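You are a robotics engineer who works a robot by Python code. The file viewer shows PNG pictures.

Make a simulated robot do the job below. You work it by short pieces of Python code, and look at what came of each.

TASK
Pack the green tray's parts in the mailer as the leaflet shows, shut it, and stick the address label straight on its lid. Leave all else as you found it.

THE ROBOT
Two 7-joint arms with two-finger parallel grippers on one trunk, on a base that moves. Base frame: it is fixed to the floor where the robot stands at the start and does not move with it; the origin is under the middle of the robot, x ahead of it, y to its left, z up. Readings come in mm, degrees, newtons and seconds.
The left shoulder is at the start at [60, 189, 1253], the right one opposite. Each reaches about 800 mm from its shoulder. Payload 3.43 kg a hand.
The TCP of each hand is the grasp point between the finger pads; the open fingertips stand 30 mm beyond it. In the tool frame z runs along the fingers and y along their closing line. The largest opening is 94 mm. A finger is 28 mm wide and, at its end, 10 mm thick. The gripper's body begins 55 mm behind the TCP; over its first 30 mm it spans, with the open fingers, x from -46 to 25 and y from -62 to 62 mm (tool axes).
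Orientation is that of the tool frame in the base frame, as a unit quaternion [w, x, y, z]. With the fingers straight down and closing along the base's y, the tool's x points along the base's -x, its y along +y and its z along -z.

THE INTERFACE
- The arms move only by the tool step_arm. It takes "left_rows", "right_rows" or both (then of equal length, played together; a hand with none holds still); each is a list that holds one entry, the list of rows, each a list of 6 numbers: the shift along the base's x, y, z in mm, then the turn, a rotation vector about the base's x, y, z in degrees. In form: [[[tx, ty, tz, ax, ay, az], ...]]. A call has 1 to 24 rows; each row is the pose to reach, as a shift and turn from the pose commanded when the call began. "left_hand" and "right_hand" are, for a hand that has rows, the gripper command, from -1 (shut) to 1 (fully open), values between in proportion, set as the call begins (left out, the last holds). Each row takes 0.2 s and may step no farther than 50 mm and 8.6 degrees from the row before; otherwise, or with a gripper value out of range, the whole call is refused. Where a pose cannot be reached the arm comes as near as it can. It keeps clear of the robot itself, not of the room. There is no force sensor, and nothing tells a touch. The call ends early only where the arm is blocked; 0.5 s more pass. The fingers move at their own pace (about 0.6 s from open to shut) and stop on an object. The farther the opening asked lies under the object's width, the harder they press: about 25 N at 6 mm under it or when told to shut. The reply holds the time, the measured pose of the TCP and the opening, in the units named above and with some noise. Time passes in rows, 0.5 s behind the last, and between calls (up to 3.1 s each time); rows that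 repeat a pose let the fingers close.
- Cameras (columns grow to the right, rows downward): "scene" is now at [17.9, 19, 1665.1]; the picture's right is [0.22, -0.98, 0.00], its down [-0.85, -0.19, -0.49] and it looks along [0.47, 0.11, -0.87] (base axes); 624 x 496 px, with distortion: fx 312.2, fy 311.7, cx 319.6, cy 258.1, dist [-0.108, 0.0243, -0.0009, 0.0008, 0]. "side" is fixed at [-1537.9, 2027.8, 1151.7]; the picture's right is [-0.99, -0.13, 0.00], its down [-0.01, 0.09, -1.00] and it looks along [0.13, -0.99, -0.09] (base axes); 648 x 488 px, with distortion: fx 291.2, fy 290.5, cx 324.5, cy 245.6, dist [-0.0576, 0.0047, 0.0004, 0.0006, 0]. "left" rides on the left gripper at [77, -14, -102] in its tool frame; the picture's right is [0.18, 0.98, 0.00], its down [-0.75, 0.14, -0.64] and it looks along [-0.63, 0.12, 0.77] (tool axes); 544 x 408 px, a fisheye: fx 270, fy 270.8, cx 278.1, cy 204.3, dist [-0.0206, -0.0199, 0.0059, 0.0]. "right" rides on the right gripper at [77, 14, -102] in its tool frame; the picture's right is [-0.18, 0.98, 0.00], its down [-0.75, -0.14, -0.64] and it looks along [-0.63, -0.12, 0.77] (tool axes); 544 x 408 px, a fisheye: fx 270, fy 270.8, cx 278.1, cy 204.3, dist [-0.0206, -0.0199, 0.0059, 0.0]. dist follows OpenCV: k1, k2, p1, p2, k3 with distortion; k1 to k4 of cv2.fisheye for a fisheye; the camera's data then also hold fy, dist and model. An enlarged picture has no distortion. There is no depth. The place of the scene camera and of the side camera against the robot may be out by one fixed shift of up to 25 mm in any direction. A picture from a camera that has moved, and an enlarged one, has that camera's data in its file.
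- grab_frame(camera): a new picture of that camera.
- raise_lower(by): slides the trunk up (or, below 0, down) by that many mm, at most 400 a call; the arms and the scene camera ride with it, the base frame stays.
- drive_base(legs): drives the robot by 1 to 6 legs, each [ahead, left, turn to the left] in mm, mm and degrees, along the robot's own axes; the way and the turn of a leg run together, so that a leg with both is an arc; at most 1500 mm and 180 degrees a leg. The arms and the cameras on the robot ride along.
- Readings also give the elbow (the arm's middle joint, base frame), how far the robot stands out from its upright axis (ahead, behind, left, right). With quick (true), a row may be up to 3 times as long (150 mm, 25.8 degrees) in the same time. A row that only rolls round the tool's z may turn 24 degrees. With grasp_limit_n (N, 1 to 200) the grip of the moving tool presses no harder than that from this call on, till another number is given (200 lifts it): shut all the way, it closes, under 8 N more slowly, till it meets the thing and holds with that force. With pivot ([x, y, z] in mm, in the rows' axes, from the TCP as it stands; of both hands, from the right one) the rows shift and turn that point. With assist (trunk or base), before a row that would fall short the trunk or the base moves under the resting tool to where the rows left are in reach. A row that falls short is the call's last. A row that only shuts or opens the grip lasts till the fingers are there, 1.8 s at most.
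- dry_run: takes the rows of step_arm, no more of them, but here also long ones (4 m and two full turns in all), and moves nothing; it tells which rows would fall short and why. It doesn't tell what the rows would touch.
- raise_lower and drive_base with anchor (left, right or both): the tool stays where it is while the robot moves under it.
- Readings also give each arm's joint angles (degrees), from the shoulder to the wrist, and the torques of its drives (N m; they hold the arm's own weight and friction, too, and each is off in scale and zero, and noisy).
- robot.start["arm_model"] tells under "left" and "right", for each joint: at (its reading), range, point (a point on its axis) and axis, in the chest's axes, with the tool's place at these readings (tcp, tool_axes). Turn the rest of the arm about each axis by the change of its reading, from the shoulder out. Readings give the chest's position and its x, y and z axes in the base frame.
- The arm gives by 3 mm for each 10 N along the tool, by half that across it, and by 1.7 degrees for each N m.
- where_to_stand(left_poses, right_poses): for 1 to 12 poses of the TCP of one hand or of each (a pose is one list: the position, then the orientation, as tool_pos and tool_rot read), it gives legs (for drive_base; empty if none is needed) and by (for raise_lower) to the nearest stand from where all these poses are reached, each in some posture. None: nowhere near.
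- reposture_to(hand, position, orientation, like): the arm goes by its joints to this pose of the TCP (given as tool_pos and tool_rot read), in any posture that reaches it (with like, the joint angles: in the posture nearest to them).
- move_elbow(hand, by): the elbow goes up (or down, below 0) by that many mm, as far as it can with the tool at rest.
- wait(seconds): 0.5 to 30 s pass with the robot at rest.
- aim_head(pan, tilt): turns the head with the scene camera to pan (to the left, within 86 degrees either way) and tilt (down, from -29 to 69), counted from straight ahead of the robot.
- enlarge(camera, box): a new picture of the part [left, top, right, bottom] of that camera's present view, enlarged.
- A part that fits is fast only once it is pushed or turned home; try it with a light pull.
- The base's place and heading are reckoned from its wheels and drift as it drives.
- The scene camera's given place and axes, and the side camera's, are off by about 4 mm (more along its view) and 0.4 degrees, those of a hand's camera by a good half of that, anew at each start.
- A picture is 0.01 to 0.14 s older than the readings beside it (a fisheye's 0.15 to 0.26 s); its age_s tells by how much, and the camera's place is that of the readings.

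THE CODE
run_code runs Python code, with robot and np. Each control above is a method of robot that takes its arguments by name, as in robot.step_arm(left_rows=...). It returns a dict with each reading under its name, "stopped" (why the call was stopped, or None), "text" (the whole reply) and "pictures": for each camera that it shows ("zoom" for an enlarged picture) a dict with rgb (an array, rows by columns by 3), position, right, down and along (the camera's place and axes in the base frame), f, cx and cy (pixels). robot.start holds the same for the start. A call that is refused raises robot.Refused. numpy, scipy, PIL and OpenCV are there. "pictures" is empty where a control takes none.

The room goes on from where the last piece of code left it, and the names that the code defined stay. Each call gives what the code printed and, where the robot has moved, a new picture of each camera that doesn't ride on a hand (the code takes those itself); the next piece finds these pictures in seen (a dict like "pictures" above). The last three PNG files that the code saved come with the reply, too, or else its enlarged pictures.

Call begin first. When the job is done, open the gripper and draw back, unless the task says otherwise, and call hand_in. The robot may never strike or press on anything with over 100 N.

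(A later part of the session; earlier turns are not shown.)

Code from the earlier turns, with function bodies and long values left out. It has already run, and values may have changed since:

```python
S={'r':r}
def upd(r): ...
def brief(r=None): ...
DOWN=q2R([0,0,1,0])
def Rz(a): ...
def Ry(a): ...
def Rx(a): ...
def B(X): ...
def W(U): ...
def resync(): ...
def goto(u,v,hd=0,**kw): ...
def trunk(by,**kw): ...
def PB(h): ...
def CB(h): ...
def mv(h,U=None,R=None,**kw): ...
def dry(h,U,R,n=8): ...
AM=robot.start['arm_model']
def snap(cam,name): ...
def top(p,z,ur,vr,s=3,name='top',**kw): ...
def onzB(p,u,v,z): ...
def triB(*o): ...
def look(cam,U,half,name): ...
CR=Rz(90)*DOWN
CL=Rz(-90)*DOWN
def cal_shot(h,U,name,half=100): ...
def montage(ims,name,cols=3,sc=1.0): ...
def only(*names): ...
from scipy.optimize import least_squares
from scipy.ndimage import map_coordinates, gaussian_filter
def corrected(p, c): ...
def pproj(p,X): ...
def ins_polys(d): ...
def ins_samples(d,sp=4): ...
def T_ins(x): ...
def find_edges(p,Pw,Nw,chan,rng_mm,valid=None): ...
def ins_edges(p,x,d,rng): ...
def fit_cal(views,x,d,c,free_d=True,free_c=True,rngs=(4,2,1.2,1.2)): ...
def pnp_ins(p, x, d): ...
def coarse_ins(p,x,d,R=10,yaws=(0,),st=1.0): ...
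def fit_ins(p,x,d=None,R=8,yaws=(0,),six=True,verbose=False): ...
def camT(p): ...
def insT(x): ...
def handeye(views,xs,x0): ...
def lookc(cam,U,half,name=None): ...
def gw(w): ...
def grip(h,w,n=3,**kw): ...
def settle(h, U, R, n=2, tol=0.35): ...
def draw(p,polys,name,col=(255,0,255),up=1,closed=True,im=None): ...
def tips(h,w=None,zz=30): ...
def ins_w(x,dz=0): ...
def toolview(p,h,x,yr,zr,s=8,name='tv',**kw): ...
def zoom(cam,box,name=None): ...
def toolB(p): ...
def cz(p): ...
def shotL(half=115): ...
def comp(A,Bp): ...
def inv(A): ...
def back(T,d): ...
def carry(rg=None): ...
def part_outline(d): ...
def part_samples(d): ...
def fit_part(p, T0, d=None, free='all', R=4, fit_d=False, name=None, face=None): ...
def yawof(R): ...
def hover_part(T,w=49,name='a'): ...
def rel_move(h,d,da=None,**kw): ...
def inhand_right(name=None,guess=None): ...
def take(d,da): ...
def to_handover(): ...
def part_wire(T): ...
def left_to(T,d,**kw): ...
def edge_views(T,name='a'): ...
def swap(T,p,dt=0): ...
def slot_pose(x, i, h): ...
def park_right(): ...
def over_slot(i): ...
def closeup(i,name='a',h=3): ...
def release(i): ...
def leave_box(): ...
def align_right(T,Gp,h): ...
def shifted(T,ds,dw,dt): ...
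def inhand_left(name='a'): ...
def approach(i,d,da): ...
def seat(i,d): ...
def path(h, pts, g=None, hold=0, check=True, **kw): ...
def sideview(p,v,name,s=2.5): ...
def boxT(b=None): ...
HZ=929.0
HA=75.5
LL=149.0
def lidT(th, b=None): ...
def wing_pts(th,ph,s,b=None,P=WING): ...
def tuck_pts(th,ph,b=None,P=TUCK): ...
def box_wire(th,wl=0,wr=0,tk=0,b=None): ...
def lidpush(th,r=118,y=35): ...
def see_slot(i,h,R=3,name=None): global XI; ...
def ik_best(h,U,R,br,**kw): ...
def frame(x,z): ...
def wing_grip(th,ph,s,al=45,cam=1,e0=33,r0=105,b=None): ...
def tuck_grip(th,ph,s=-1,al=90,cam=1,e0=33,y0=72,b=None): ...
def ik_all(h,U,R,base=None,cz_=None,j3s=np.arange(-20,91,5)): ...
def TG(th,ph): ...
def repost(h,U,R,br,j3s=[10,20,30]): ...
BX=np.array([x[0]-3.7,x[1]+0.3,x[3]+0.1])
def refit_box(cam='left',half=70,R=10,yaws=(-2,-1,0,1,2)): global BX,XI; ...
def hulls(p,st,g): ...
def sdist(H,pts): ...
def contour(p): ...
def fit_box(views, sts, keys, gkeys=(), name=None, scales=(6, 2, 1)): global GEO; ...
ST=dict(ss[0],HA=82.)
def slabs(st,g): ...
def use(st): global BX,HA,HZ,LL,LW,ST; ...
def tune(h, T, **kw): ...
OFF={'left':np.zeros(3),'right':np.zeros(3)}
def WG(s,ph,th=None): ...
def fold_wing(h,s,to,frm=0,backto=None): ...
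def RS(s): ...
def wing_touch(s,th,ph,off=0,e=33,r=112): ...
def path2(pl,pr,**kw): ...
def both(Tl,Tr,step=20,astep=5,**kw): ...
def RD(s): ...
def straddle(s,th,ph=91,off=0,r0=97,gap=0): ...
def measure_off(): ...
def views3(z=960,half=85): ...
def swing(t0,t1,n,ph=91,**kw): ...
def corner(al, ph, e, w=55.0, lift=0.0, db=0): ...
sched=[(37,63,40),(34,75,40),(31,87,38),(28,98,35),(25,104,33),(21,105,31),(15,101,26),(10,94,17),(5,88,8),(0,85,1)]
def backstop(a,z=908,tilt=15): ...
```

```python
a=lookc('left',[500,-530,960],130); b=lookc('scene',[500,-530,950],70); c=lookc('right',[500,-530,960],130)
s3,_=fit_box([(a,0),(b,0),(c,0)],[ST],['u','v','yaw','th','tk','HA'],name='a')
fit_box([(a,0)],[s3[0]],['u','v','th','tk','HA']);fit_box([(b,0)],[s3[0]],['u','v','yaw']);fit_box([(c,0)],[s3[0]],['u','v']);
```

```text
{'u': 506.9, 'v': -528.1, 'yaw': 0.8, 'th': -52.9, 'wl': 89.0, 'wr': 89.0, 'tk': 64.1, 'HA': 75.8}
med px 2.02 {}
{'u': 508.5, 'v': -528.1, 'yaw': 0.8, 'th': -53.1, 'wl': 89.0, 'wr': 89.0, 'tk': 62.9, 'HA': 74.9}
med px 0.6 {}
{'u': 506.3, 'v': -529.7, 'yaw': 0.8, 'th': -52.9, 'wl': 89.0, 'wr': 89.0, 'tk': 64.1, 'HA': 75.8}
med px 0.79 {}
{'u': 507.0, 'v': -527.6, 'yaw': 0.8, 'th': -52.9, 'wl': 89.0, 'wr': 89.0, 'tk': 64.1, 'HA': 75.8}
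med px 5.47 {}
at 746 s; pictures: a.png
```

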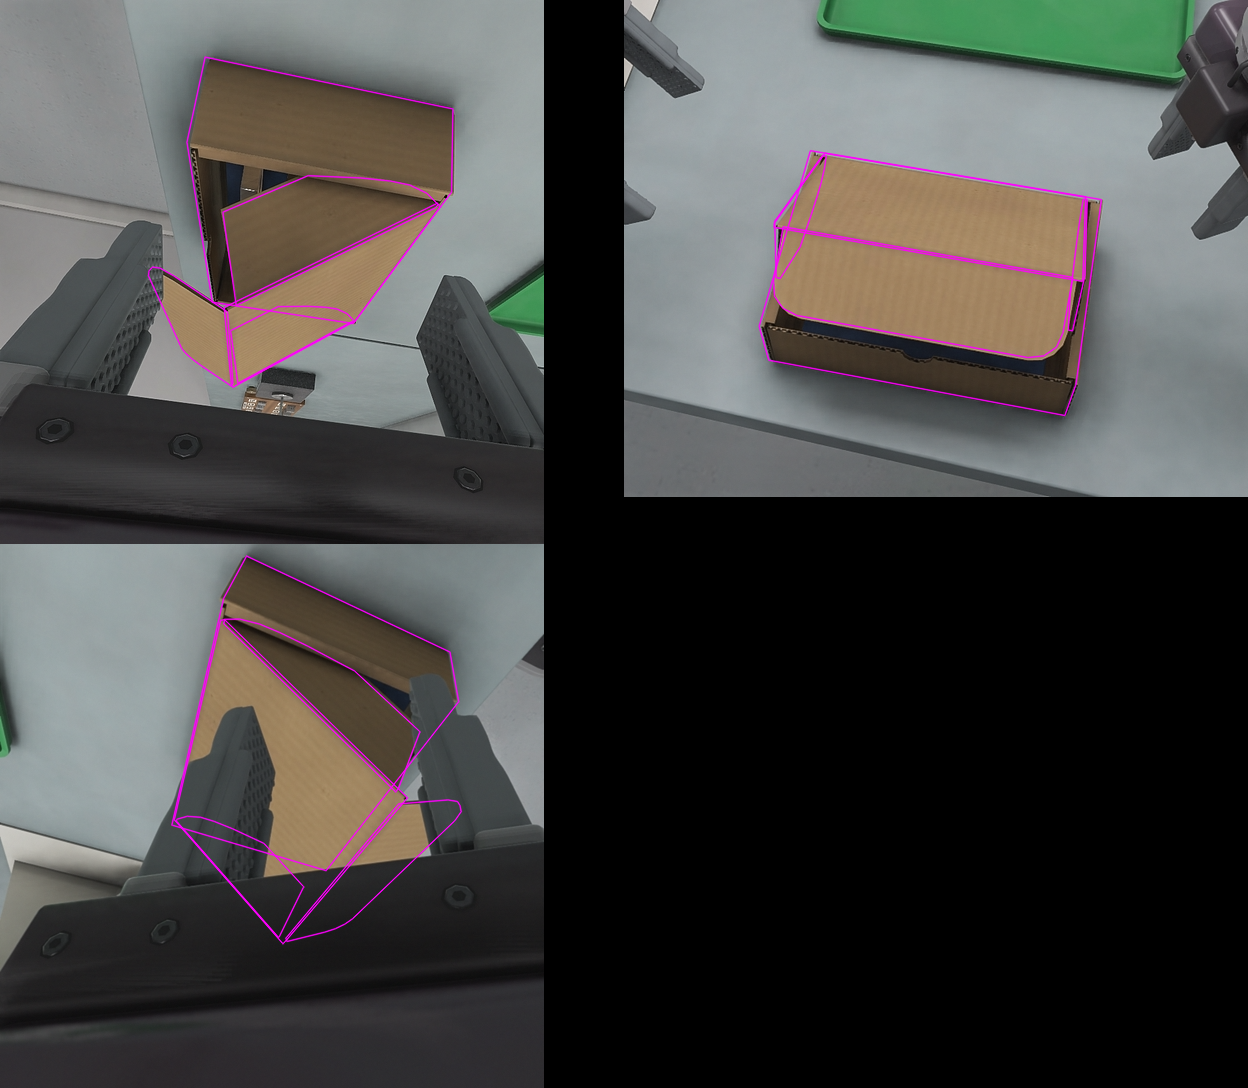

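```python
use(dict(s3[0],u=508.,v=-528.3,HA=75.,tk=63))
Rb=backstop(77,908,8)[1]
mv('left',[560,-350,1020],Rx(-15)*Rz(45)*DOWN if False else Rx(-15)*Rz(-45)*DOWN,step=25,astep=8)
print(CL.apply([1,0,0]),(Rz(-45)*DOWN).apply([1,0,0]))
```

```text
left at [ 561.7 -350.3 1022. ] err [ 1.7 -0.3  2. ] [-0.2 -0.3 -0. ] w 94.0 J [17, 42, 7, 99, 24, 38, -82]
[-0.  1.  0.] [-0.70710678  0.70710678  0.        ]
at 748 s; pictures: scene, side
```

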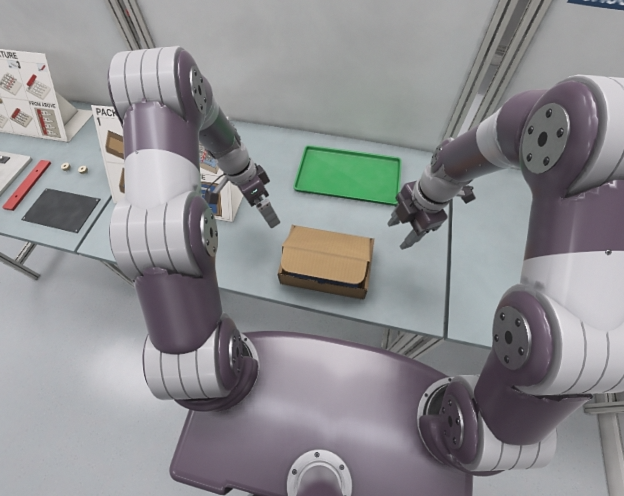

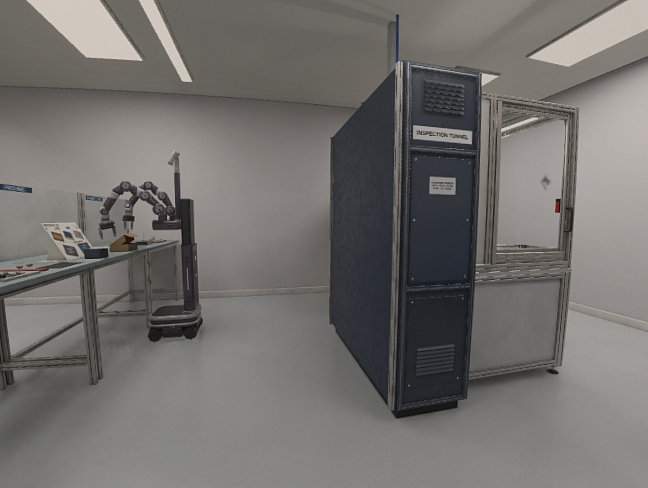

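```python
mv('left',[625,-400,1000],Rz(0.8)*Ry(3)*DOWN,step=25,astep=8)
mv('left',[625,-526.5,985],Rz(0.8)*Ry(5)*DOWN,step=30)
T=backstop(90,908,8)
mv('left',T[0],T[1],step=20); tune('left',T)
a=lookc('left',[590,-528,915],150); b=lookc('scene',[520,-530,950],80); c=lookc('right',[560,-530,930],130)
montage([a['rgb'],b['rgb'],c['rgb']],'a',3)
```

```text
left at [ 623.4 -399.9 1000. ] err [-1.6  0.1  0. ] [ 0.2  0.1 -0.2] w 94.0 J [2, 53, 2, 85, 0, 42, -1]
left at [ 624.  -525.3  984.7] err [-1.   1.2 -0.3] [ 0.  -0.3 -0. ] w 94.0 J [-12, 58, 2, 79, 1, 45, 12]
left at [ 614.3 -526.1  932.4] err [ 0.7  0.7 -0.7] [ 0.3 -0.  -0.1] w 94.0 J [-13, 65, 4, 75, 2, 44, 12]
left at [ 614.2 -526.3  932.8] err [ 1.3  1.2 -0.9] [ 0.3 -0.1 -0.1] w 94.0 J [-13, 64, 4, 75, 2, 44, 12]
at 753 s; pictures: scene, side, a.png
```

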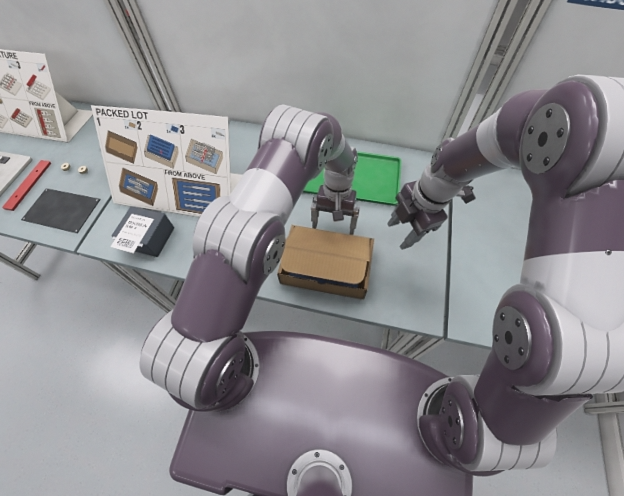

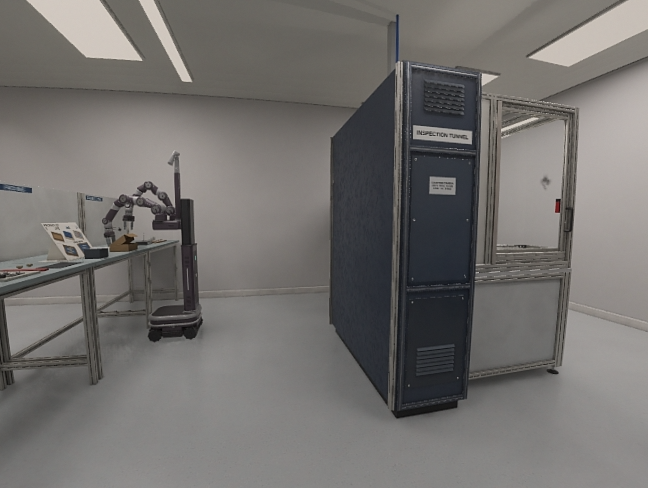

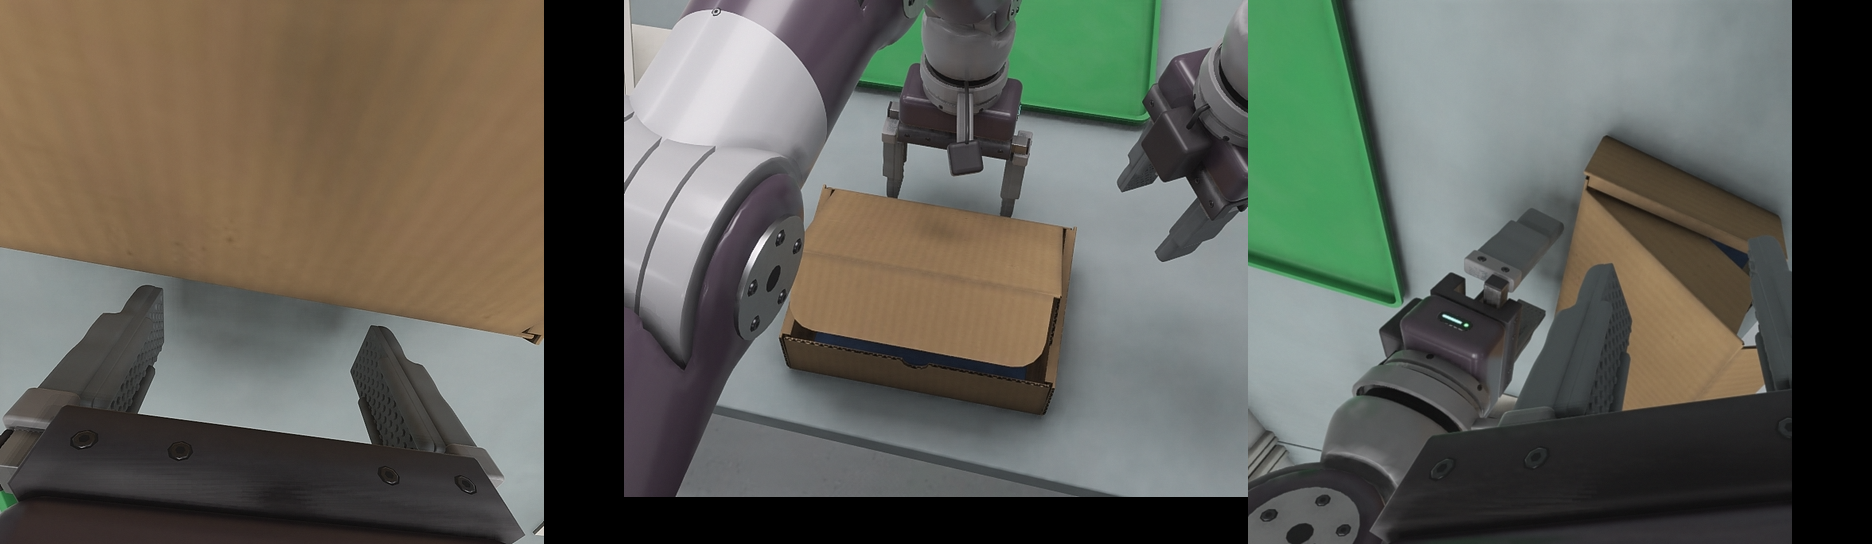

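```python
T=backstop(77.5,908,8)
tune('left',T,step=6)
T0,i=corner(37,63,40)
mv('right',[470,-640,1085],Rz(0.8)*Ry(-4)*CR,g=gw(55),step=25,astep=8)
mv('right',T0[0]+[0,0,40],T0[1],step=30)
tune('right',(T0[0]+[0,0,14],T0[1]))
a=lookc('right',[450,-528,980],150); b=lookc('scene',[500,-530,950],80)
montage([a['rgb'],b['rgb']],'a',2)
print(PB('left')[0]-T[0], PB('right')[0]-T0[0])
```

```text
left at [ 601.9 -527.6  933.6] err [ 2.   0.7 -0.4] [ 0.4 -0.3 -0.3] w 94.0 J [-13, 62, 5, 79, 2, 42, 12]
right at [ 470.1 -640.6 1085.3] err [ 0.1 -0.6  0.3] [-0.2 -0.1 -0.1] w 54.9 J [-28, 18, 14, 117, -5, 27, -58]
right at [ 460.6 -566.7 1075.5] err [  8.2 -37.7   4.6] [-0.3  0.4 -0.1] w 54.9 J [-39, 24, 13, 109, -6, 30, -47]
FELL SHORT: ['right hand out of reach, approached as far as the arm can: row 3 (row 3: the arm would meet the other arm; short by 10.0 mm and 0.0 degrees)', "right joints allow a turn about the tool's z of: [220.0, -120.0]"]
Traceback (most recent call last):
  File "code111", line 5, in <module>
    mv('right',T0[0]+[0,0,40],T0[1],step=30)
    ~~^^^^^^^^^^^^^^^^^^^^^^^^^^^^^^^^^^^^^^
  File "code10", line 29, in mv
    CMD[h]=pose(h); raise RuntimeError('short')
                    ^^^^^^^^^^^^^^^^^^^^^^^^^^^
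RuntimeError: short
at 757 s; pictures: scene, side
```

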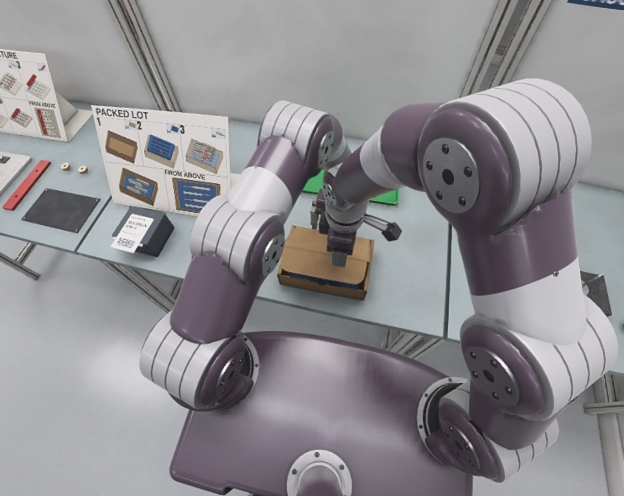

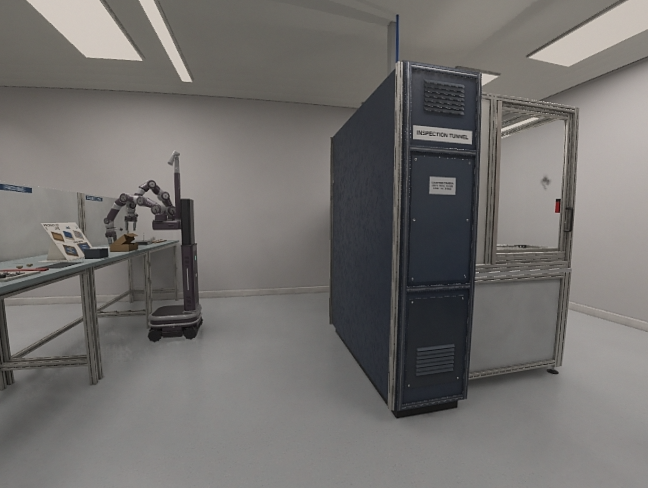

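```python
def backstop(a,z=901,tilt=8,lean=16,b=-10):
    R=Rx(-lean)*Ry(tilt)*DOWN
    return comp(boxT(),(np.array([a,b,z])-R.apply([12,0,27]),R))
rel_move('left',[8,0,0])
T=backstop(86); mv('left',T[0],T[1],step=15,astep=4)
T=backstop(77.0); tune('left',T,step=5)
SB=-18
_corner=corner
def corner(*a,**k):
    T,i=_corner(*a,**k); return (T[0]+Rz(BX[2]).apply([0,SB,0]),T[1]),i
T0,i=corner(37,63,40)
dry('right',T0[0]+[0,0,14],T0[1],4)
```

```text
left at [ 601.2 -526.8  934.6] err [-6.7  1.5  0.6] [ 0.3 -0.2 -0.1] w 94.0 J [-13, 62, 5, 79, 2, 42, 12]
left at [ 602.2 -528.6  926.5] err [-7.4  1.4  1.4] [-0.1 -0.1 -0.3] w 94.0 J [-6, 62, 7, 79, 26, 41, -16]
left at [ 600.3 -530.3  924. ] err [-7.8  1.2  0.3] [-0.1 -0.3 -0.4] w 94.0 J [-7, 62, 8, 79, 26, 40, -16]
every row is in reach
at 760 s; pictures: scene, side
```

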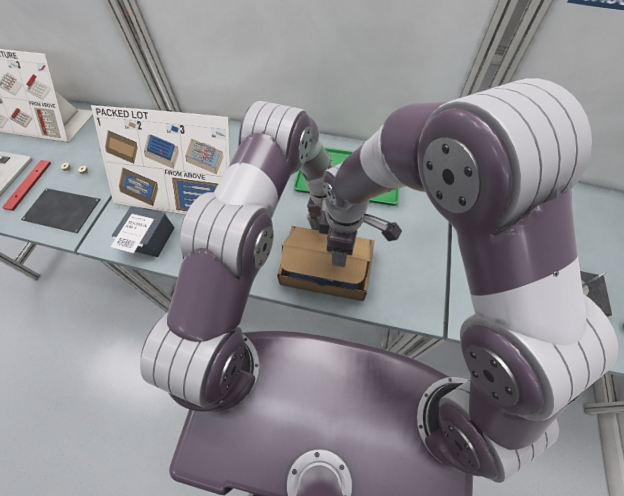

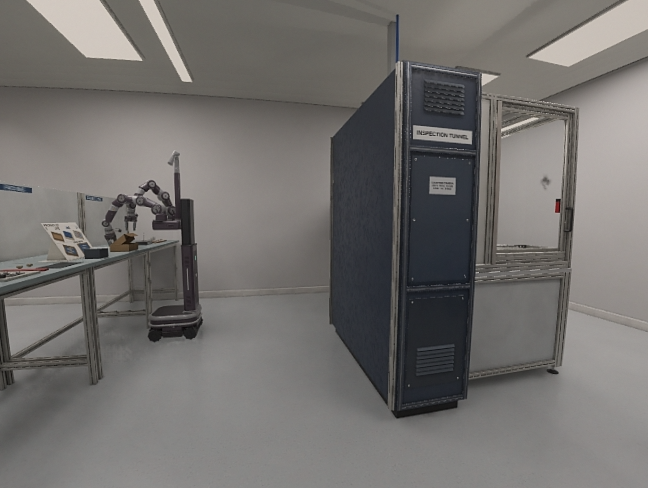

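```python
resync()
mv('right',T0[0]+[0,0,22],T0[1],step=15)
tune('right',(T0[0]+[0,0,14],T0[1]))
a=lookc('right',[450,-540,980],150); b=lookc('scene',[500,-530,950],80); c=lookc('left',[590,-528,915],150)
im=draw(a,box_wire(ST['th'],89,89,63)+tips('right'),None); im2=draw(b,box_wire(ST['th'],89,89,63),None); im3=draw(c,box_wire(ST['th'],89,89,63),None)
montage([im,im2,im3],'a',3)
print(PB('left')[0]-T[0], PB('right')[0]-T0[0])
```

```text
right at [ 453.  -548.3 1052. ] err [ 0.3 -1.2 -0.9] [ 0.3 -0.4 -0.1] w 54.9 J [-42, 27, 15, 108, -7, 26, -42]
right at [ 451.7 -544.6 1043.6] err [-0.7  1.2 -2.3] [ 0.3 -0.3  0.1] w 54.9 J [-42, 28, 16, 107, -7, 25, -42]
[-0.68741067  0.03848258 -1.29610135] [-1.02736361  2.44003094 12.66488065]
at 762 s; pictures: scene, side, a.png
```

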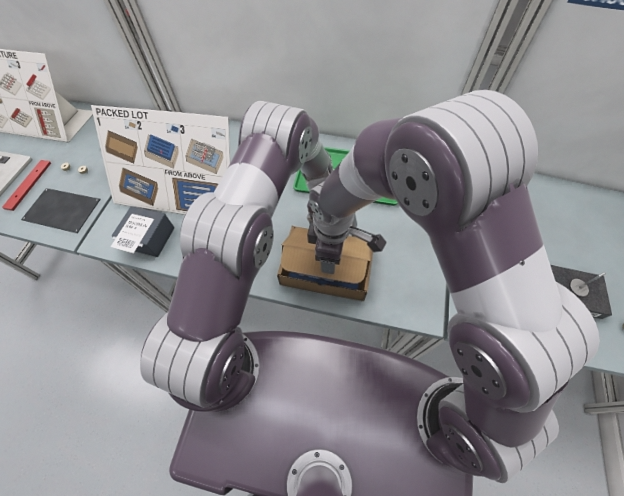

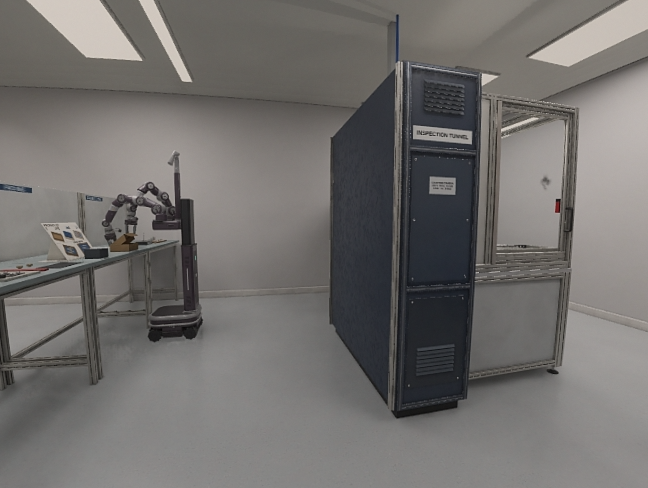

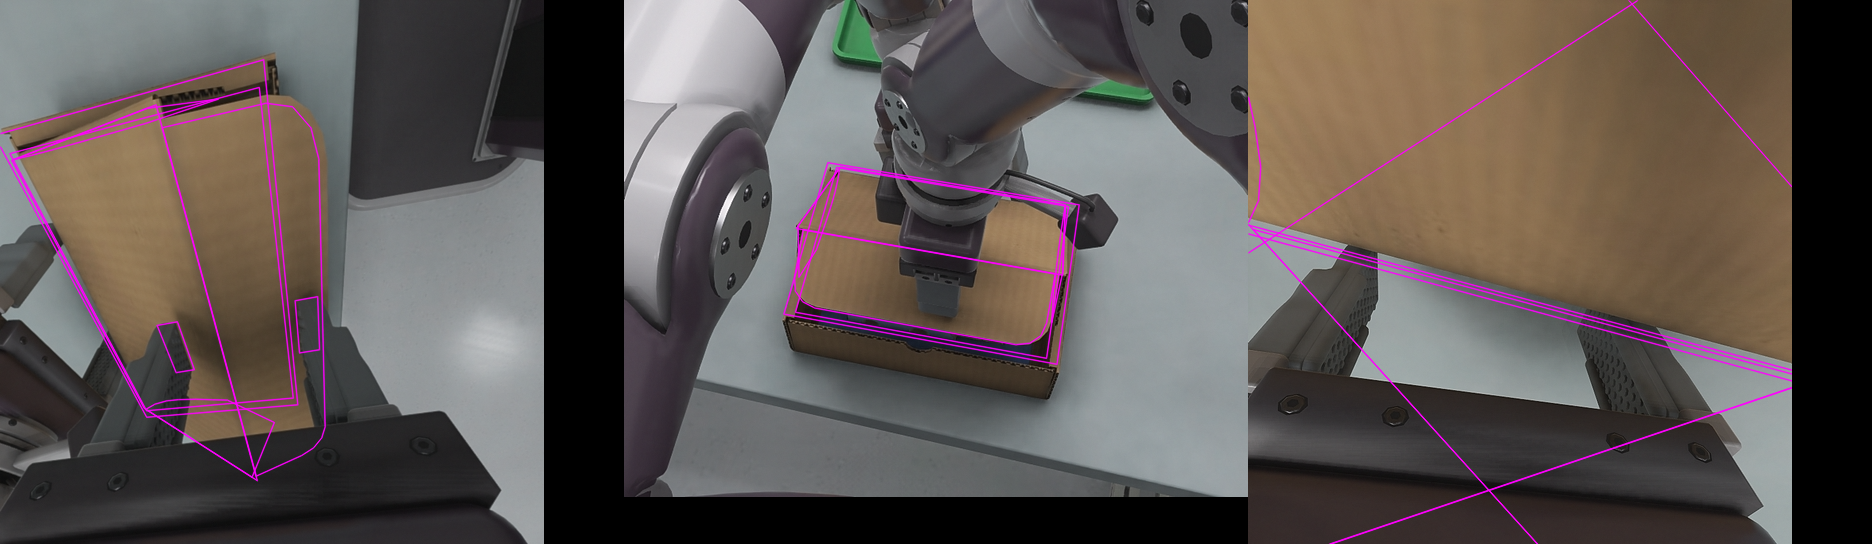

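```python
s4,_=fit_box([(a,0),(b,0)],[ST],['u','v','yaw','th','tk','HA'],name='a')
fit_box([(a,0)],[s4[0]],['u','v','yaw']);fit_box([(b,0)],[s4[0]],['u','v','yaw'])
for x,y in [(10,222),(272,292),(540,362)]: print(onzB(c,x,y,926))
```

```text
{'u': 501.6, 'v': -528.7, 'yaw': 0.6, 'th': -62.9, 'wl': 89.0, 'wr': 89.0, 'tk': 74.2, 'HA': 75.9}
med px 2.28 {}
{'u': 501.4, 'v': -528.6, 'yaw': 0.6, 'th': -62.9, 'wl': 89.0, 'wr': 89.0, 'tk': 74.2, 'HA': 75.9}
med px 2.12 {}
{'u': 502.7, 'v': -529.9, 'yaw': 0.6, 'th': -62.9, 'wl': 89.0, 'wr': 89.0, 'tk': 74.2, 'HA': 75.9}
med px 2.0 {}
[ 581. -626.  926.]
[ 579.8 -521.9  926. ]
[ 578.3 -435.2  926. ]
at 762 s; pictures: a.png
```

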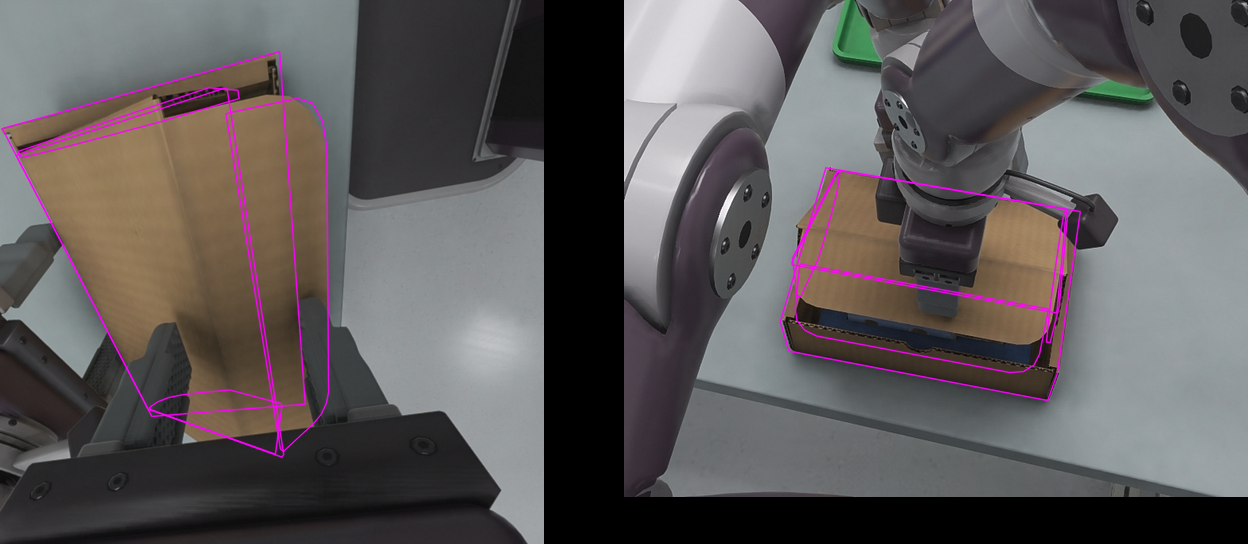

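```python
def feats(st):
    b_=np.array([st['u'],st['v'],st['yaw']]); T=boxT(b_); L=comp(T,(np.array([st['HA'],0,HZ]),Ry(st['th'])))
    f=lambda X,P:X[1].apply(np.array(P,float))+X[0]
    c,sn=np.cos(np.radians(st['tk'])),np.sin(np.radians(st['tk']))
    return dict(cR=f(L,[[0,-102.5,LL]]),cL=f(L,[[0,102.5,LL]]),crease=f(L,[[1,-100,LL+1],[1,100,LL+1]]),
      tip=f(L,[[-56.5*sn,y,LL+56.5*c] for y in(-77,77)]),hinge=f(L,[[1.5,y,-1] for y in(-100,100)]),
      fR=f(T,[[-78,-115,925]]),fL=f(T,[[-78,115,925]]),rR=f(T,[[78,-115,925]]),rL=f(T,[[78,115,925]]),
      front=f(T,[[-77.5,y,925] for y in(-115,115)]),bfront=f(T,[[-77.5,y,863.5] for y in(-115,115)]),
      tR=f(L,[[-e*sn,-96.5,LL+e*c] for e in(0,37)]),tL=f(L,[[-e*sn,96.5,LL+e*c] for e in(0,37)]))
def pfit(obs,st,keys):
    z0=np.array([st[k] for k in keys],float)
    def res(z):
        F=feats(dict(st,**dict(zip(keys,z)))); o=[]
        for p,n,x,y in obs:
            q=pproj(p,W(F[n])); d=np.array([x,y])-q[0]
            if len(q)==1: o+=list(d)
            else: t=q[1]-q[0]; o.append((d[0]*t[1]-d[1]*t[0])/np.linalg.norm(t))
        return np.r_[o,(z-z0)*0.05]
    s=least_squares(res,z0); o=dict(st,**dict(zip(keys,s.x))); print({k:round(float(v),1) for k,v in o.items()},np.round(s.fun[:-len(keys)],1)); return o
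st=pfit([(a,'cR',158,96),(a,'tip',328,200),(a,'tip',328,280),(a,'fR',276,56),(a,'rR',1,128),(b,'cL',173,228),(b,'cR',443,274),(c,'hinge',10,222),(c,'hinge',540,362),(b,'fL',159,318),(b,'fR',435,368)],ST,['u','v','yaw','th','tk','HA'])
use(st)
montage([draw(p,box_wire(ST['th'],89,89,ST['tk']),None) for p in (a,b)],'a',2)
```

```text
{'u': 503.9, 'v': -529.1, 'yaw': 0.6, 'th': -50.9, 'wl': 89.0, 'wr': 89.0, 'tk': 62.9, 'HA': 73.8} [ 0.3 -1.   0.2 -0.2  1.7  3.9  2.7 -0.7  2.2  0.9  3.  -1.1 -1.1  0.9  1.5 -1.2  1.8 -3. ]
at 762 s; pictures: a.png
```

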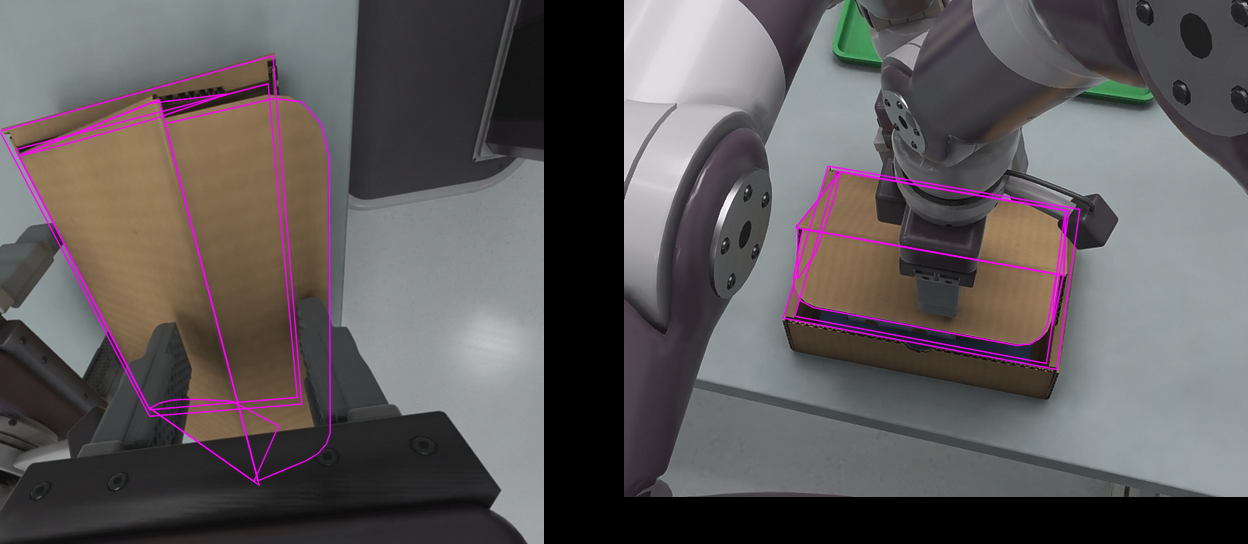

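```python
def hinge_u(p=None):
    p=p or lookc('left',[585,-528,920],150)
    im=gaussian_filter(p['rgb'].astype(float),(0.7,0.7,0)); f=(im[...,0]-im[...,2])/(im.sum(2)/3+15); o=[]
    for x in range(20,540,40):
        col=f[:,x]; ys=np.where(col[:480]>0.3)[0]
        if len(ys)==0: continue
        y=ys[0]
        while y<500 and col[y]>0.25: y+=1
        o.append(onzB(p,x,y-0.5,926)[:2])
    o=np.array(o); k=np.polyfit(o[:,1]+529,o[:,0],1); return round(k[1],1),round(-np.degrees(k[0]),2),round(float(np.std(np.polyval(k,o[:,1]+529)-o[:,0])),1)
print(hinge_u())
T=backstop(77.0); tune('left',T,step=5)
print(hinge_u(),PB('left')[0]-T[0])
```

```text
(np.float64(579.0), np.float64(0.61), 0.1)
left at [ 597.1 -530.8  924.9] err [ 0.1  0.7 -0.4] [0.1 0.1 0.2] w 94.0 J [-7, 62, 8, 80, 26, 40, -15]
(np.float64(575.7), np.float64(1.13), 0.1) [ 0.48649383  0.44146938 -0.19610135]
at 762 s; pictures: scene, side, 1064_zoom.png, 1067_zoom.png
```

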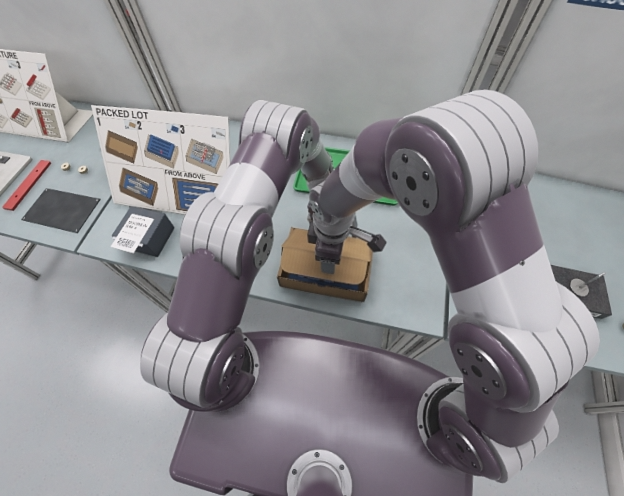

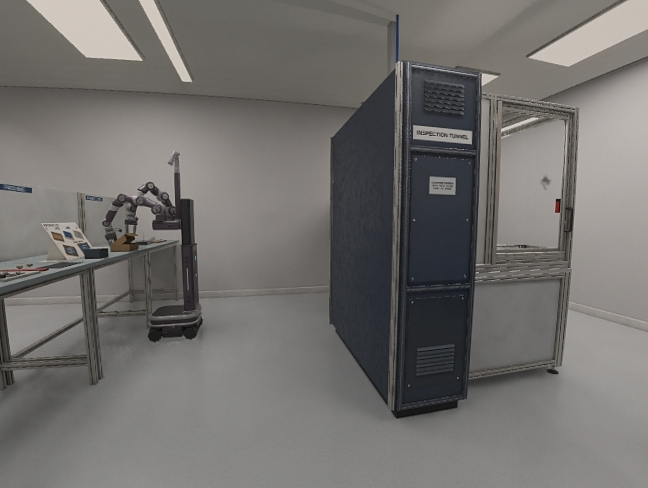

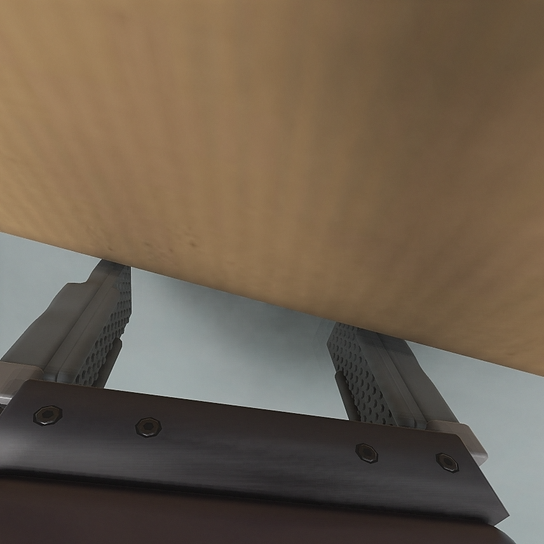

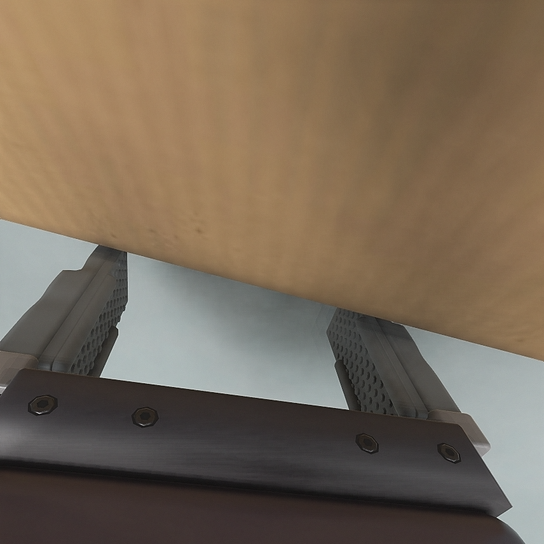

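```python
use(dict(ST,u=ST['u']-3.3,yaw=1.0))
T0,i=corner(39,63,40)
tune('right',(T0[0]+[0,0,8],T0[1]),step=8)
P,_=PB('right'); OFF['right']=CB('right')[0]-P; print(OFF)
def cpath(keys,n=4,**kw):
    pts=[]
    for k0,k1 in zip(keys[:-1],keys[1:]):
        for j in range(1,n+1):
            T,_=corner(*(np.array(k0)+(np.array(k1)-np.array(k0))*j/n)); pts.append((T[0]+OFF['right'],T[1]))
    path('right',pts,**kw); print('meas-target',np.round(PB('right')[0]-T[0],1))
mv('right',T0[0]+OFF['right'],T0[1],step=4)
cpath([(39,63,40),(35,75,41),(31,87,40)])
def views(name='a',wire=None):
    a=lookc('right',[440,-570,960],150); b=lookc('scene',[480,-530,940],70)
    ims=[a['rgb'],b['rgb']]
    if wire: ims+=[draw(p,box_wire(wire[0]-90,89,89,wire[1]),None) for p in(a,b)]
    montage(ims,name,2); return a,b
a,b=views('a',(31,87)); print(hinge_u())
```

```text
right at [ 447.6 -548.5 1045.4] err [-1.3  0.6  0.1] [ 0.3 -0.3  0.2] w 54.9 J [-42, 28, 15, 108, -4, 27, -46]
{'left': array([ 0.34167503, -0.23077732,  0.2       ]), 'right': array([ 1.2807002 , -0.55895868, -0.10220132])}
right at [ 448.8 -547.6 1034.8] err [-0.4  1.  -0.5] [ 0.2 -0.4  0.1] w 54.9 J [-42, 29, 16, 107, -4, 25, -45]
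right at [ 440.1 -547.5 1006.9] err [-1.7  1.2  0.2] [0.3 0.  0. ] w 55.2 J [-48, 16, 42, 100, -56, 16, 11]
meas-target [-0.4  0.6  0.1]
(np.float64(576.0), np.float64(1.12), 0.1)
at 766 s; pictures: scene, side, a.png
```

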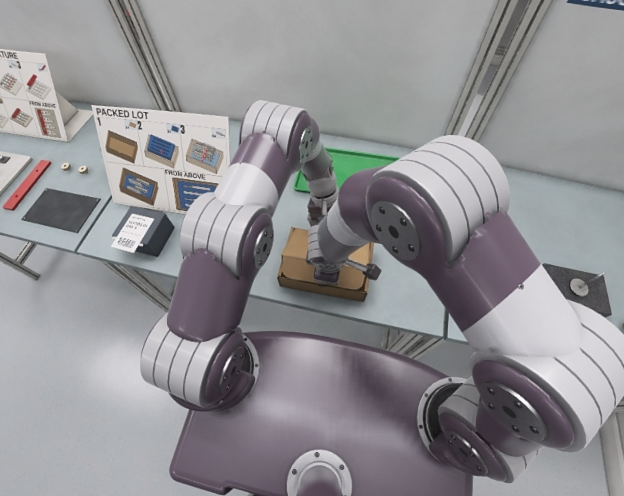

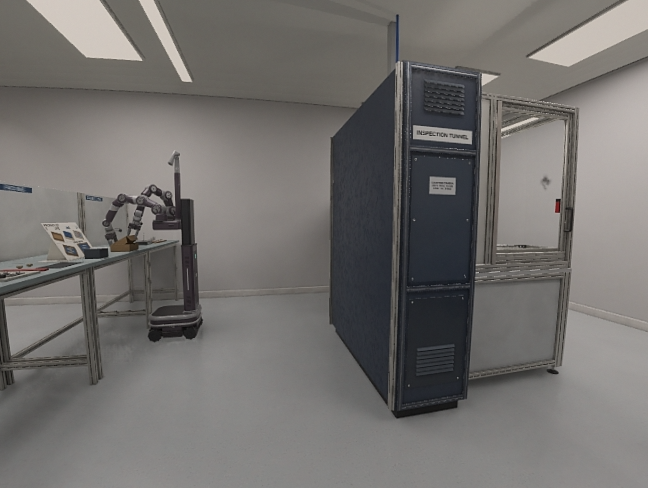

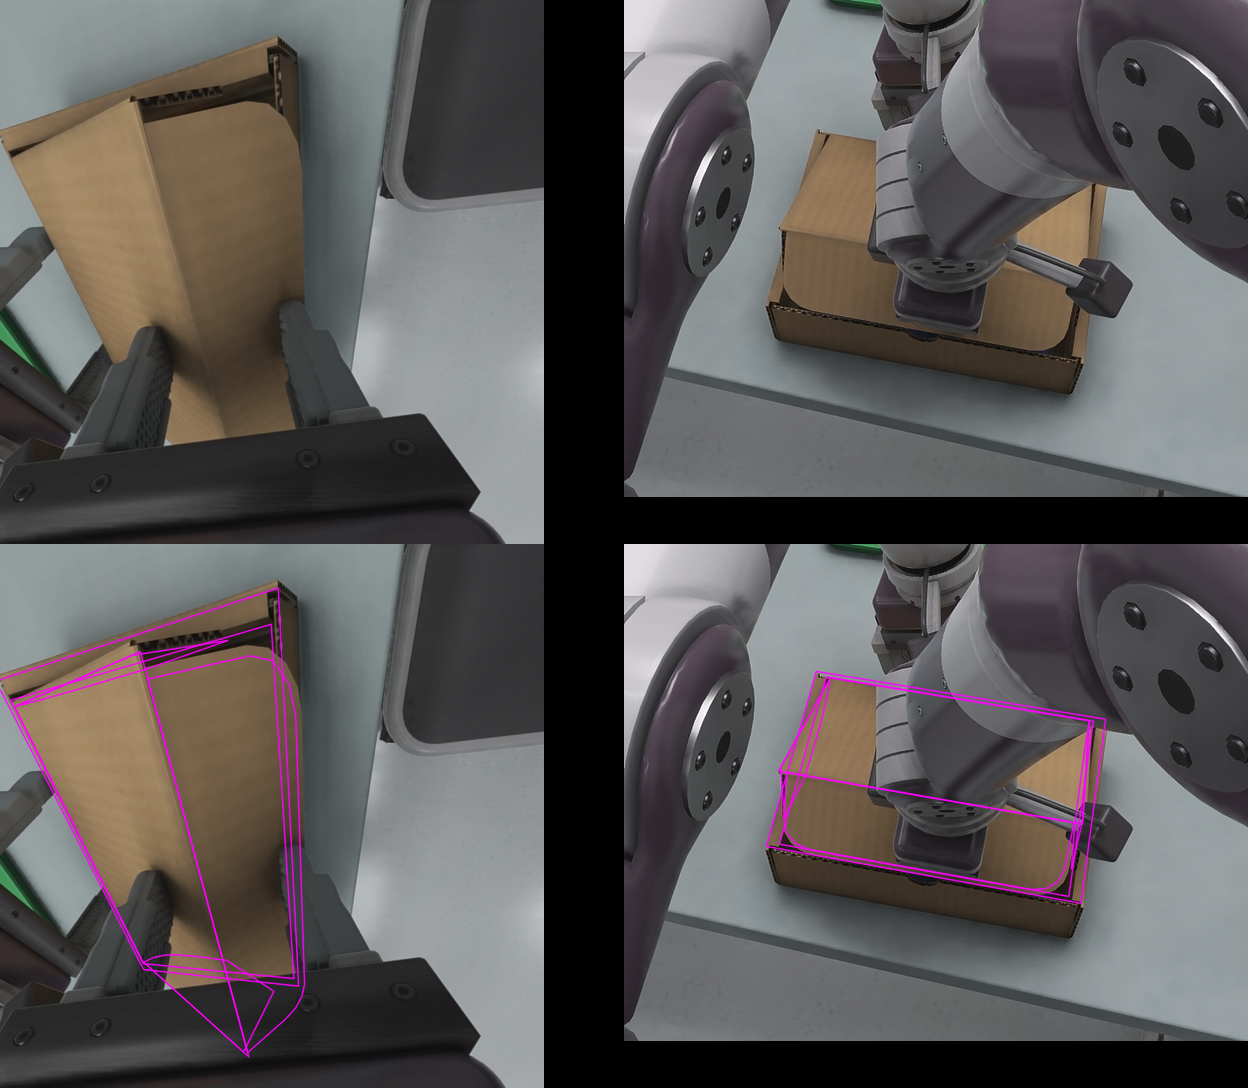

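```python
cpath([(31,87,40),(27.5,99,37),(24,107,34)])
a,b=views('a',(24,107)); print(hinge_u())
```

```text
right at [ 450.5 -548.2  988.4] err [-2.8  0.3  0.1] [ 0.2 -0.4  0.1] w 55.9 J [-46, 24, 37, 100, -52, 14, 5]
meas-target [-1.5 -0.3 -0. ]
(np.float64(576.9), np.float64(1.01), 0.1)
at 768 s; pictures: scene, side, a.png
```

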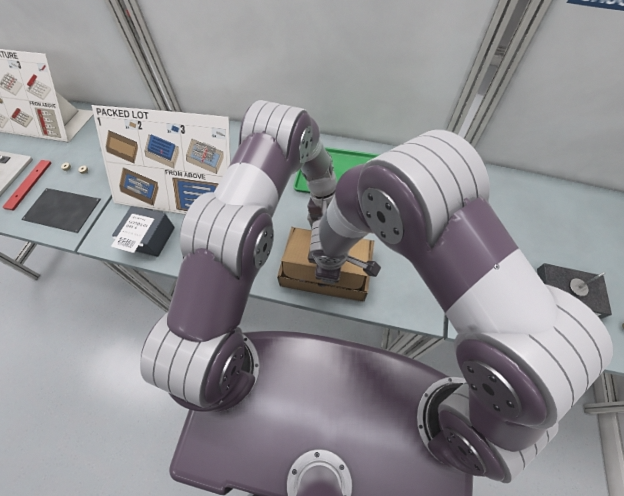

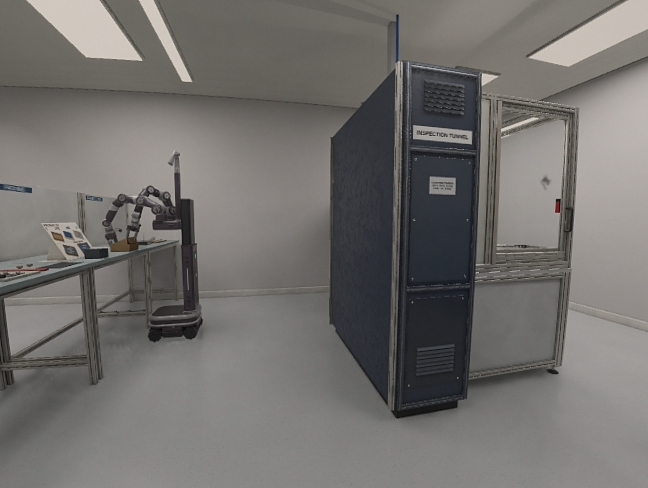

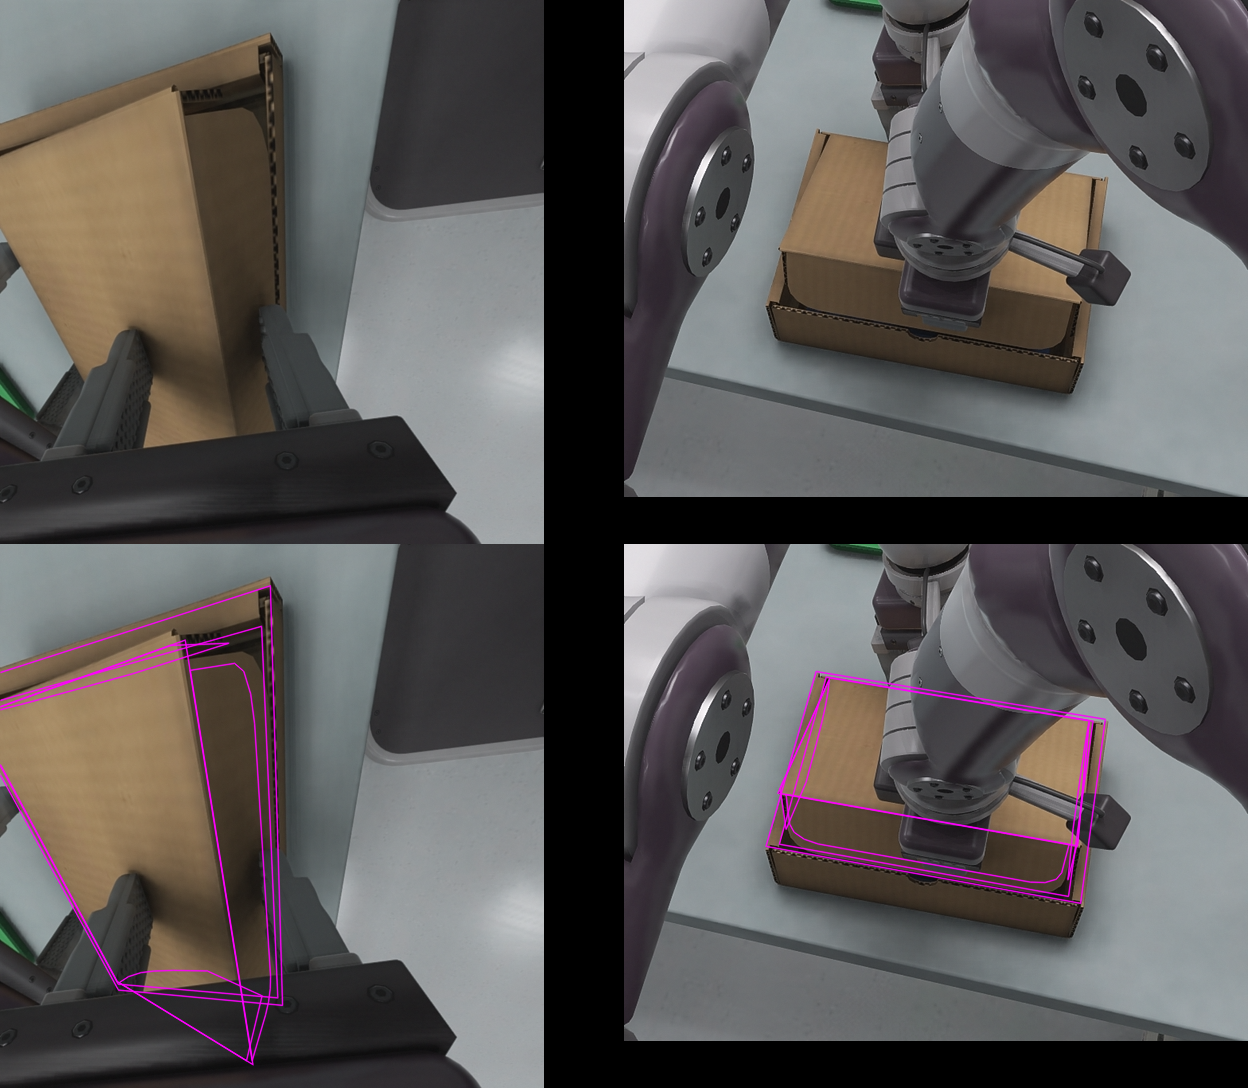

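```python
st=pfit([(a,'cR',176,88),(a,'tip',268,170),(a,'tip',274,250),(a,'fR',273,34),(a,'front',279,200),(a,'crease',233,400),(b,'cL',156,248),(b,'fL',144,303),(b,'fR',460,358),(b,'tip',400,345),(b,'tip',200,311)],dict(ST,th=-66,tk=104),['u','v','yaw','th','tk','HA'])
F=feats(st); print(F['tip']-[st['u'],0,0]); print(toolB(a) if False else B(a['position']))
z=lookc('right',[426,-590,928],45); z2=lookc('scene',[426,-450,928],16); z3=lookc('scene',[426,-600,928],16)
montage([z['rgb'],z2['rgb'],z3['rgb']],'a',3)
```

```text
{'u': 500.4, 'v': -530.0, 'yaw': 1.3, 'th': -66.7, 'wl': 89.0, 'wr': 89.0, 'tk': 97.4, 'HA': 76.4} [-1.2 -0.9 -1.6  1.2  0.9  2.5  3.2  1.9  0.8 -0.5  2.6 -2.   1.1 -3.1  0.1  1.3]
[[ -74.20988809 -608.63908712  930.37980199]
 [ -77.64144278 -454.67732422  930.37980199]]
[ 410.31405559 -624.26295012 1085.39072498]
at 768 s; pictures: a.png
```

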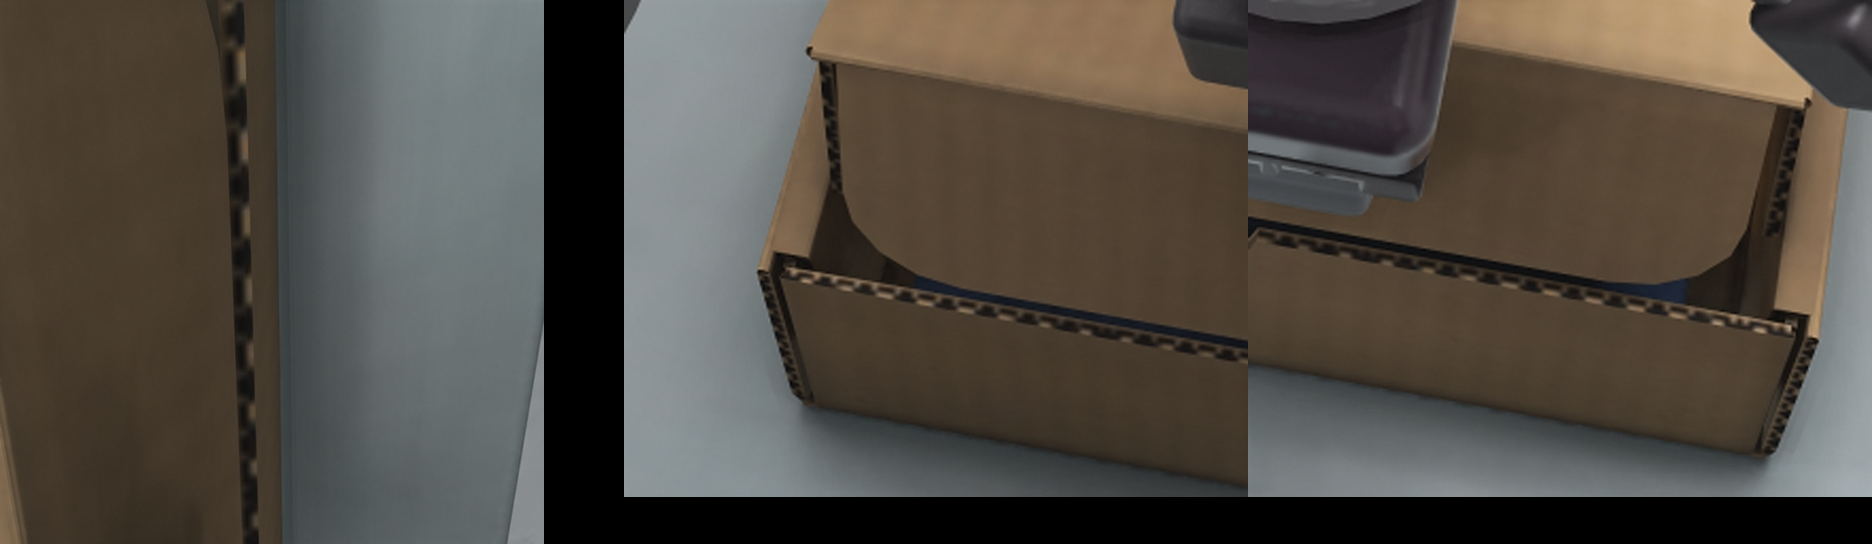

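```python
rel_move('right',[2.5,0,0])
z=lookc('right',[426,-590,928],60); z2=lookc('scene',[426,-450,928],16); z3=lookc('scene',[426,-600,928],16)
montage([z['rgb'],z2['rgb'],z3['rgb']],'a',3); print(hinge_u())
```

```text
right at [ 452.9 -548.6  987.8] err [-2.8 -0.1 -0.5] [ 0.  -0.1  0.1] w 55.3 J [-46, 24, 36, 100, -50, 14, 3]
(np.float64(577.0), np.float64(1.03), 0.1)
at 768 s; pictures: scene, side, a.png
```

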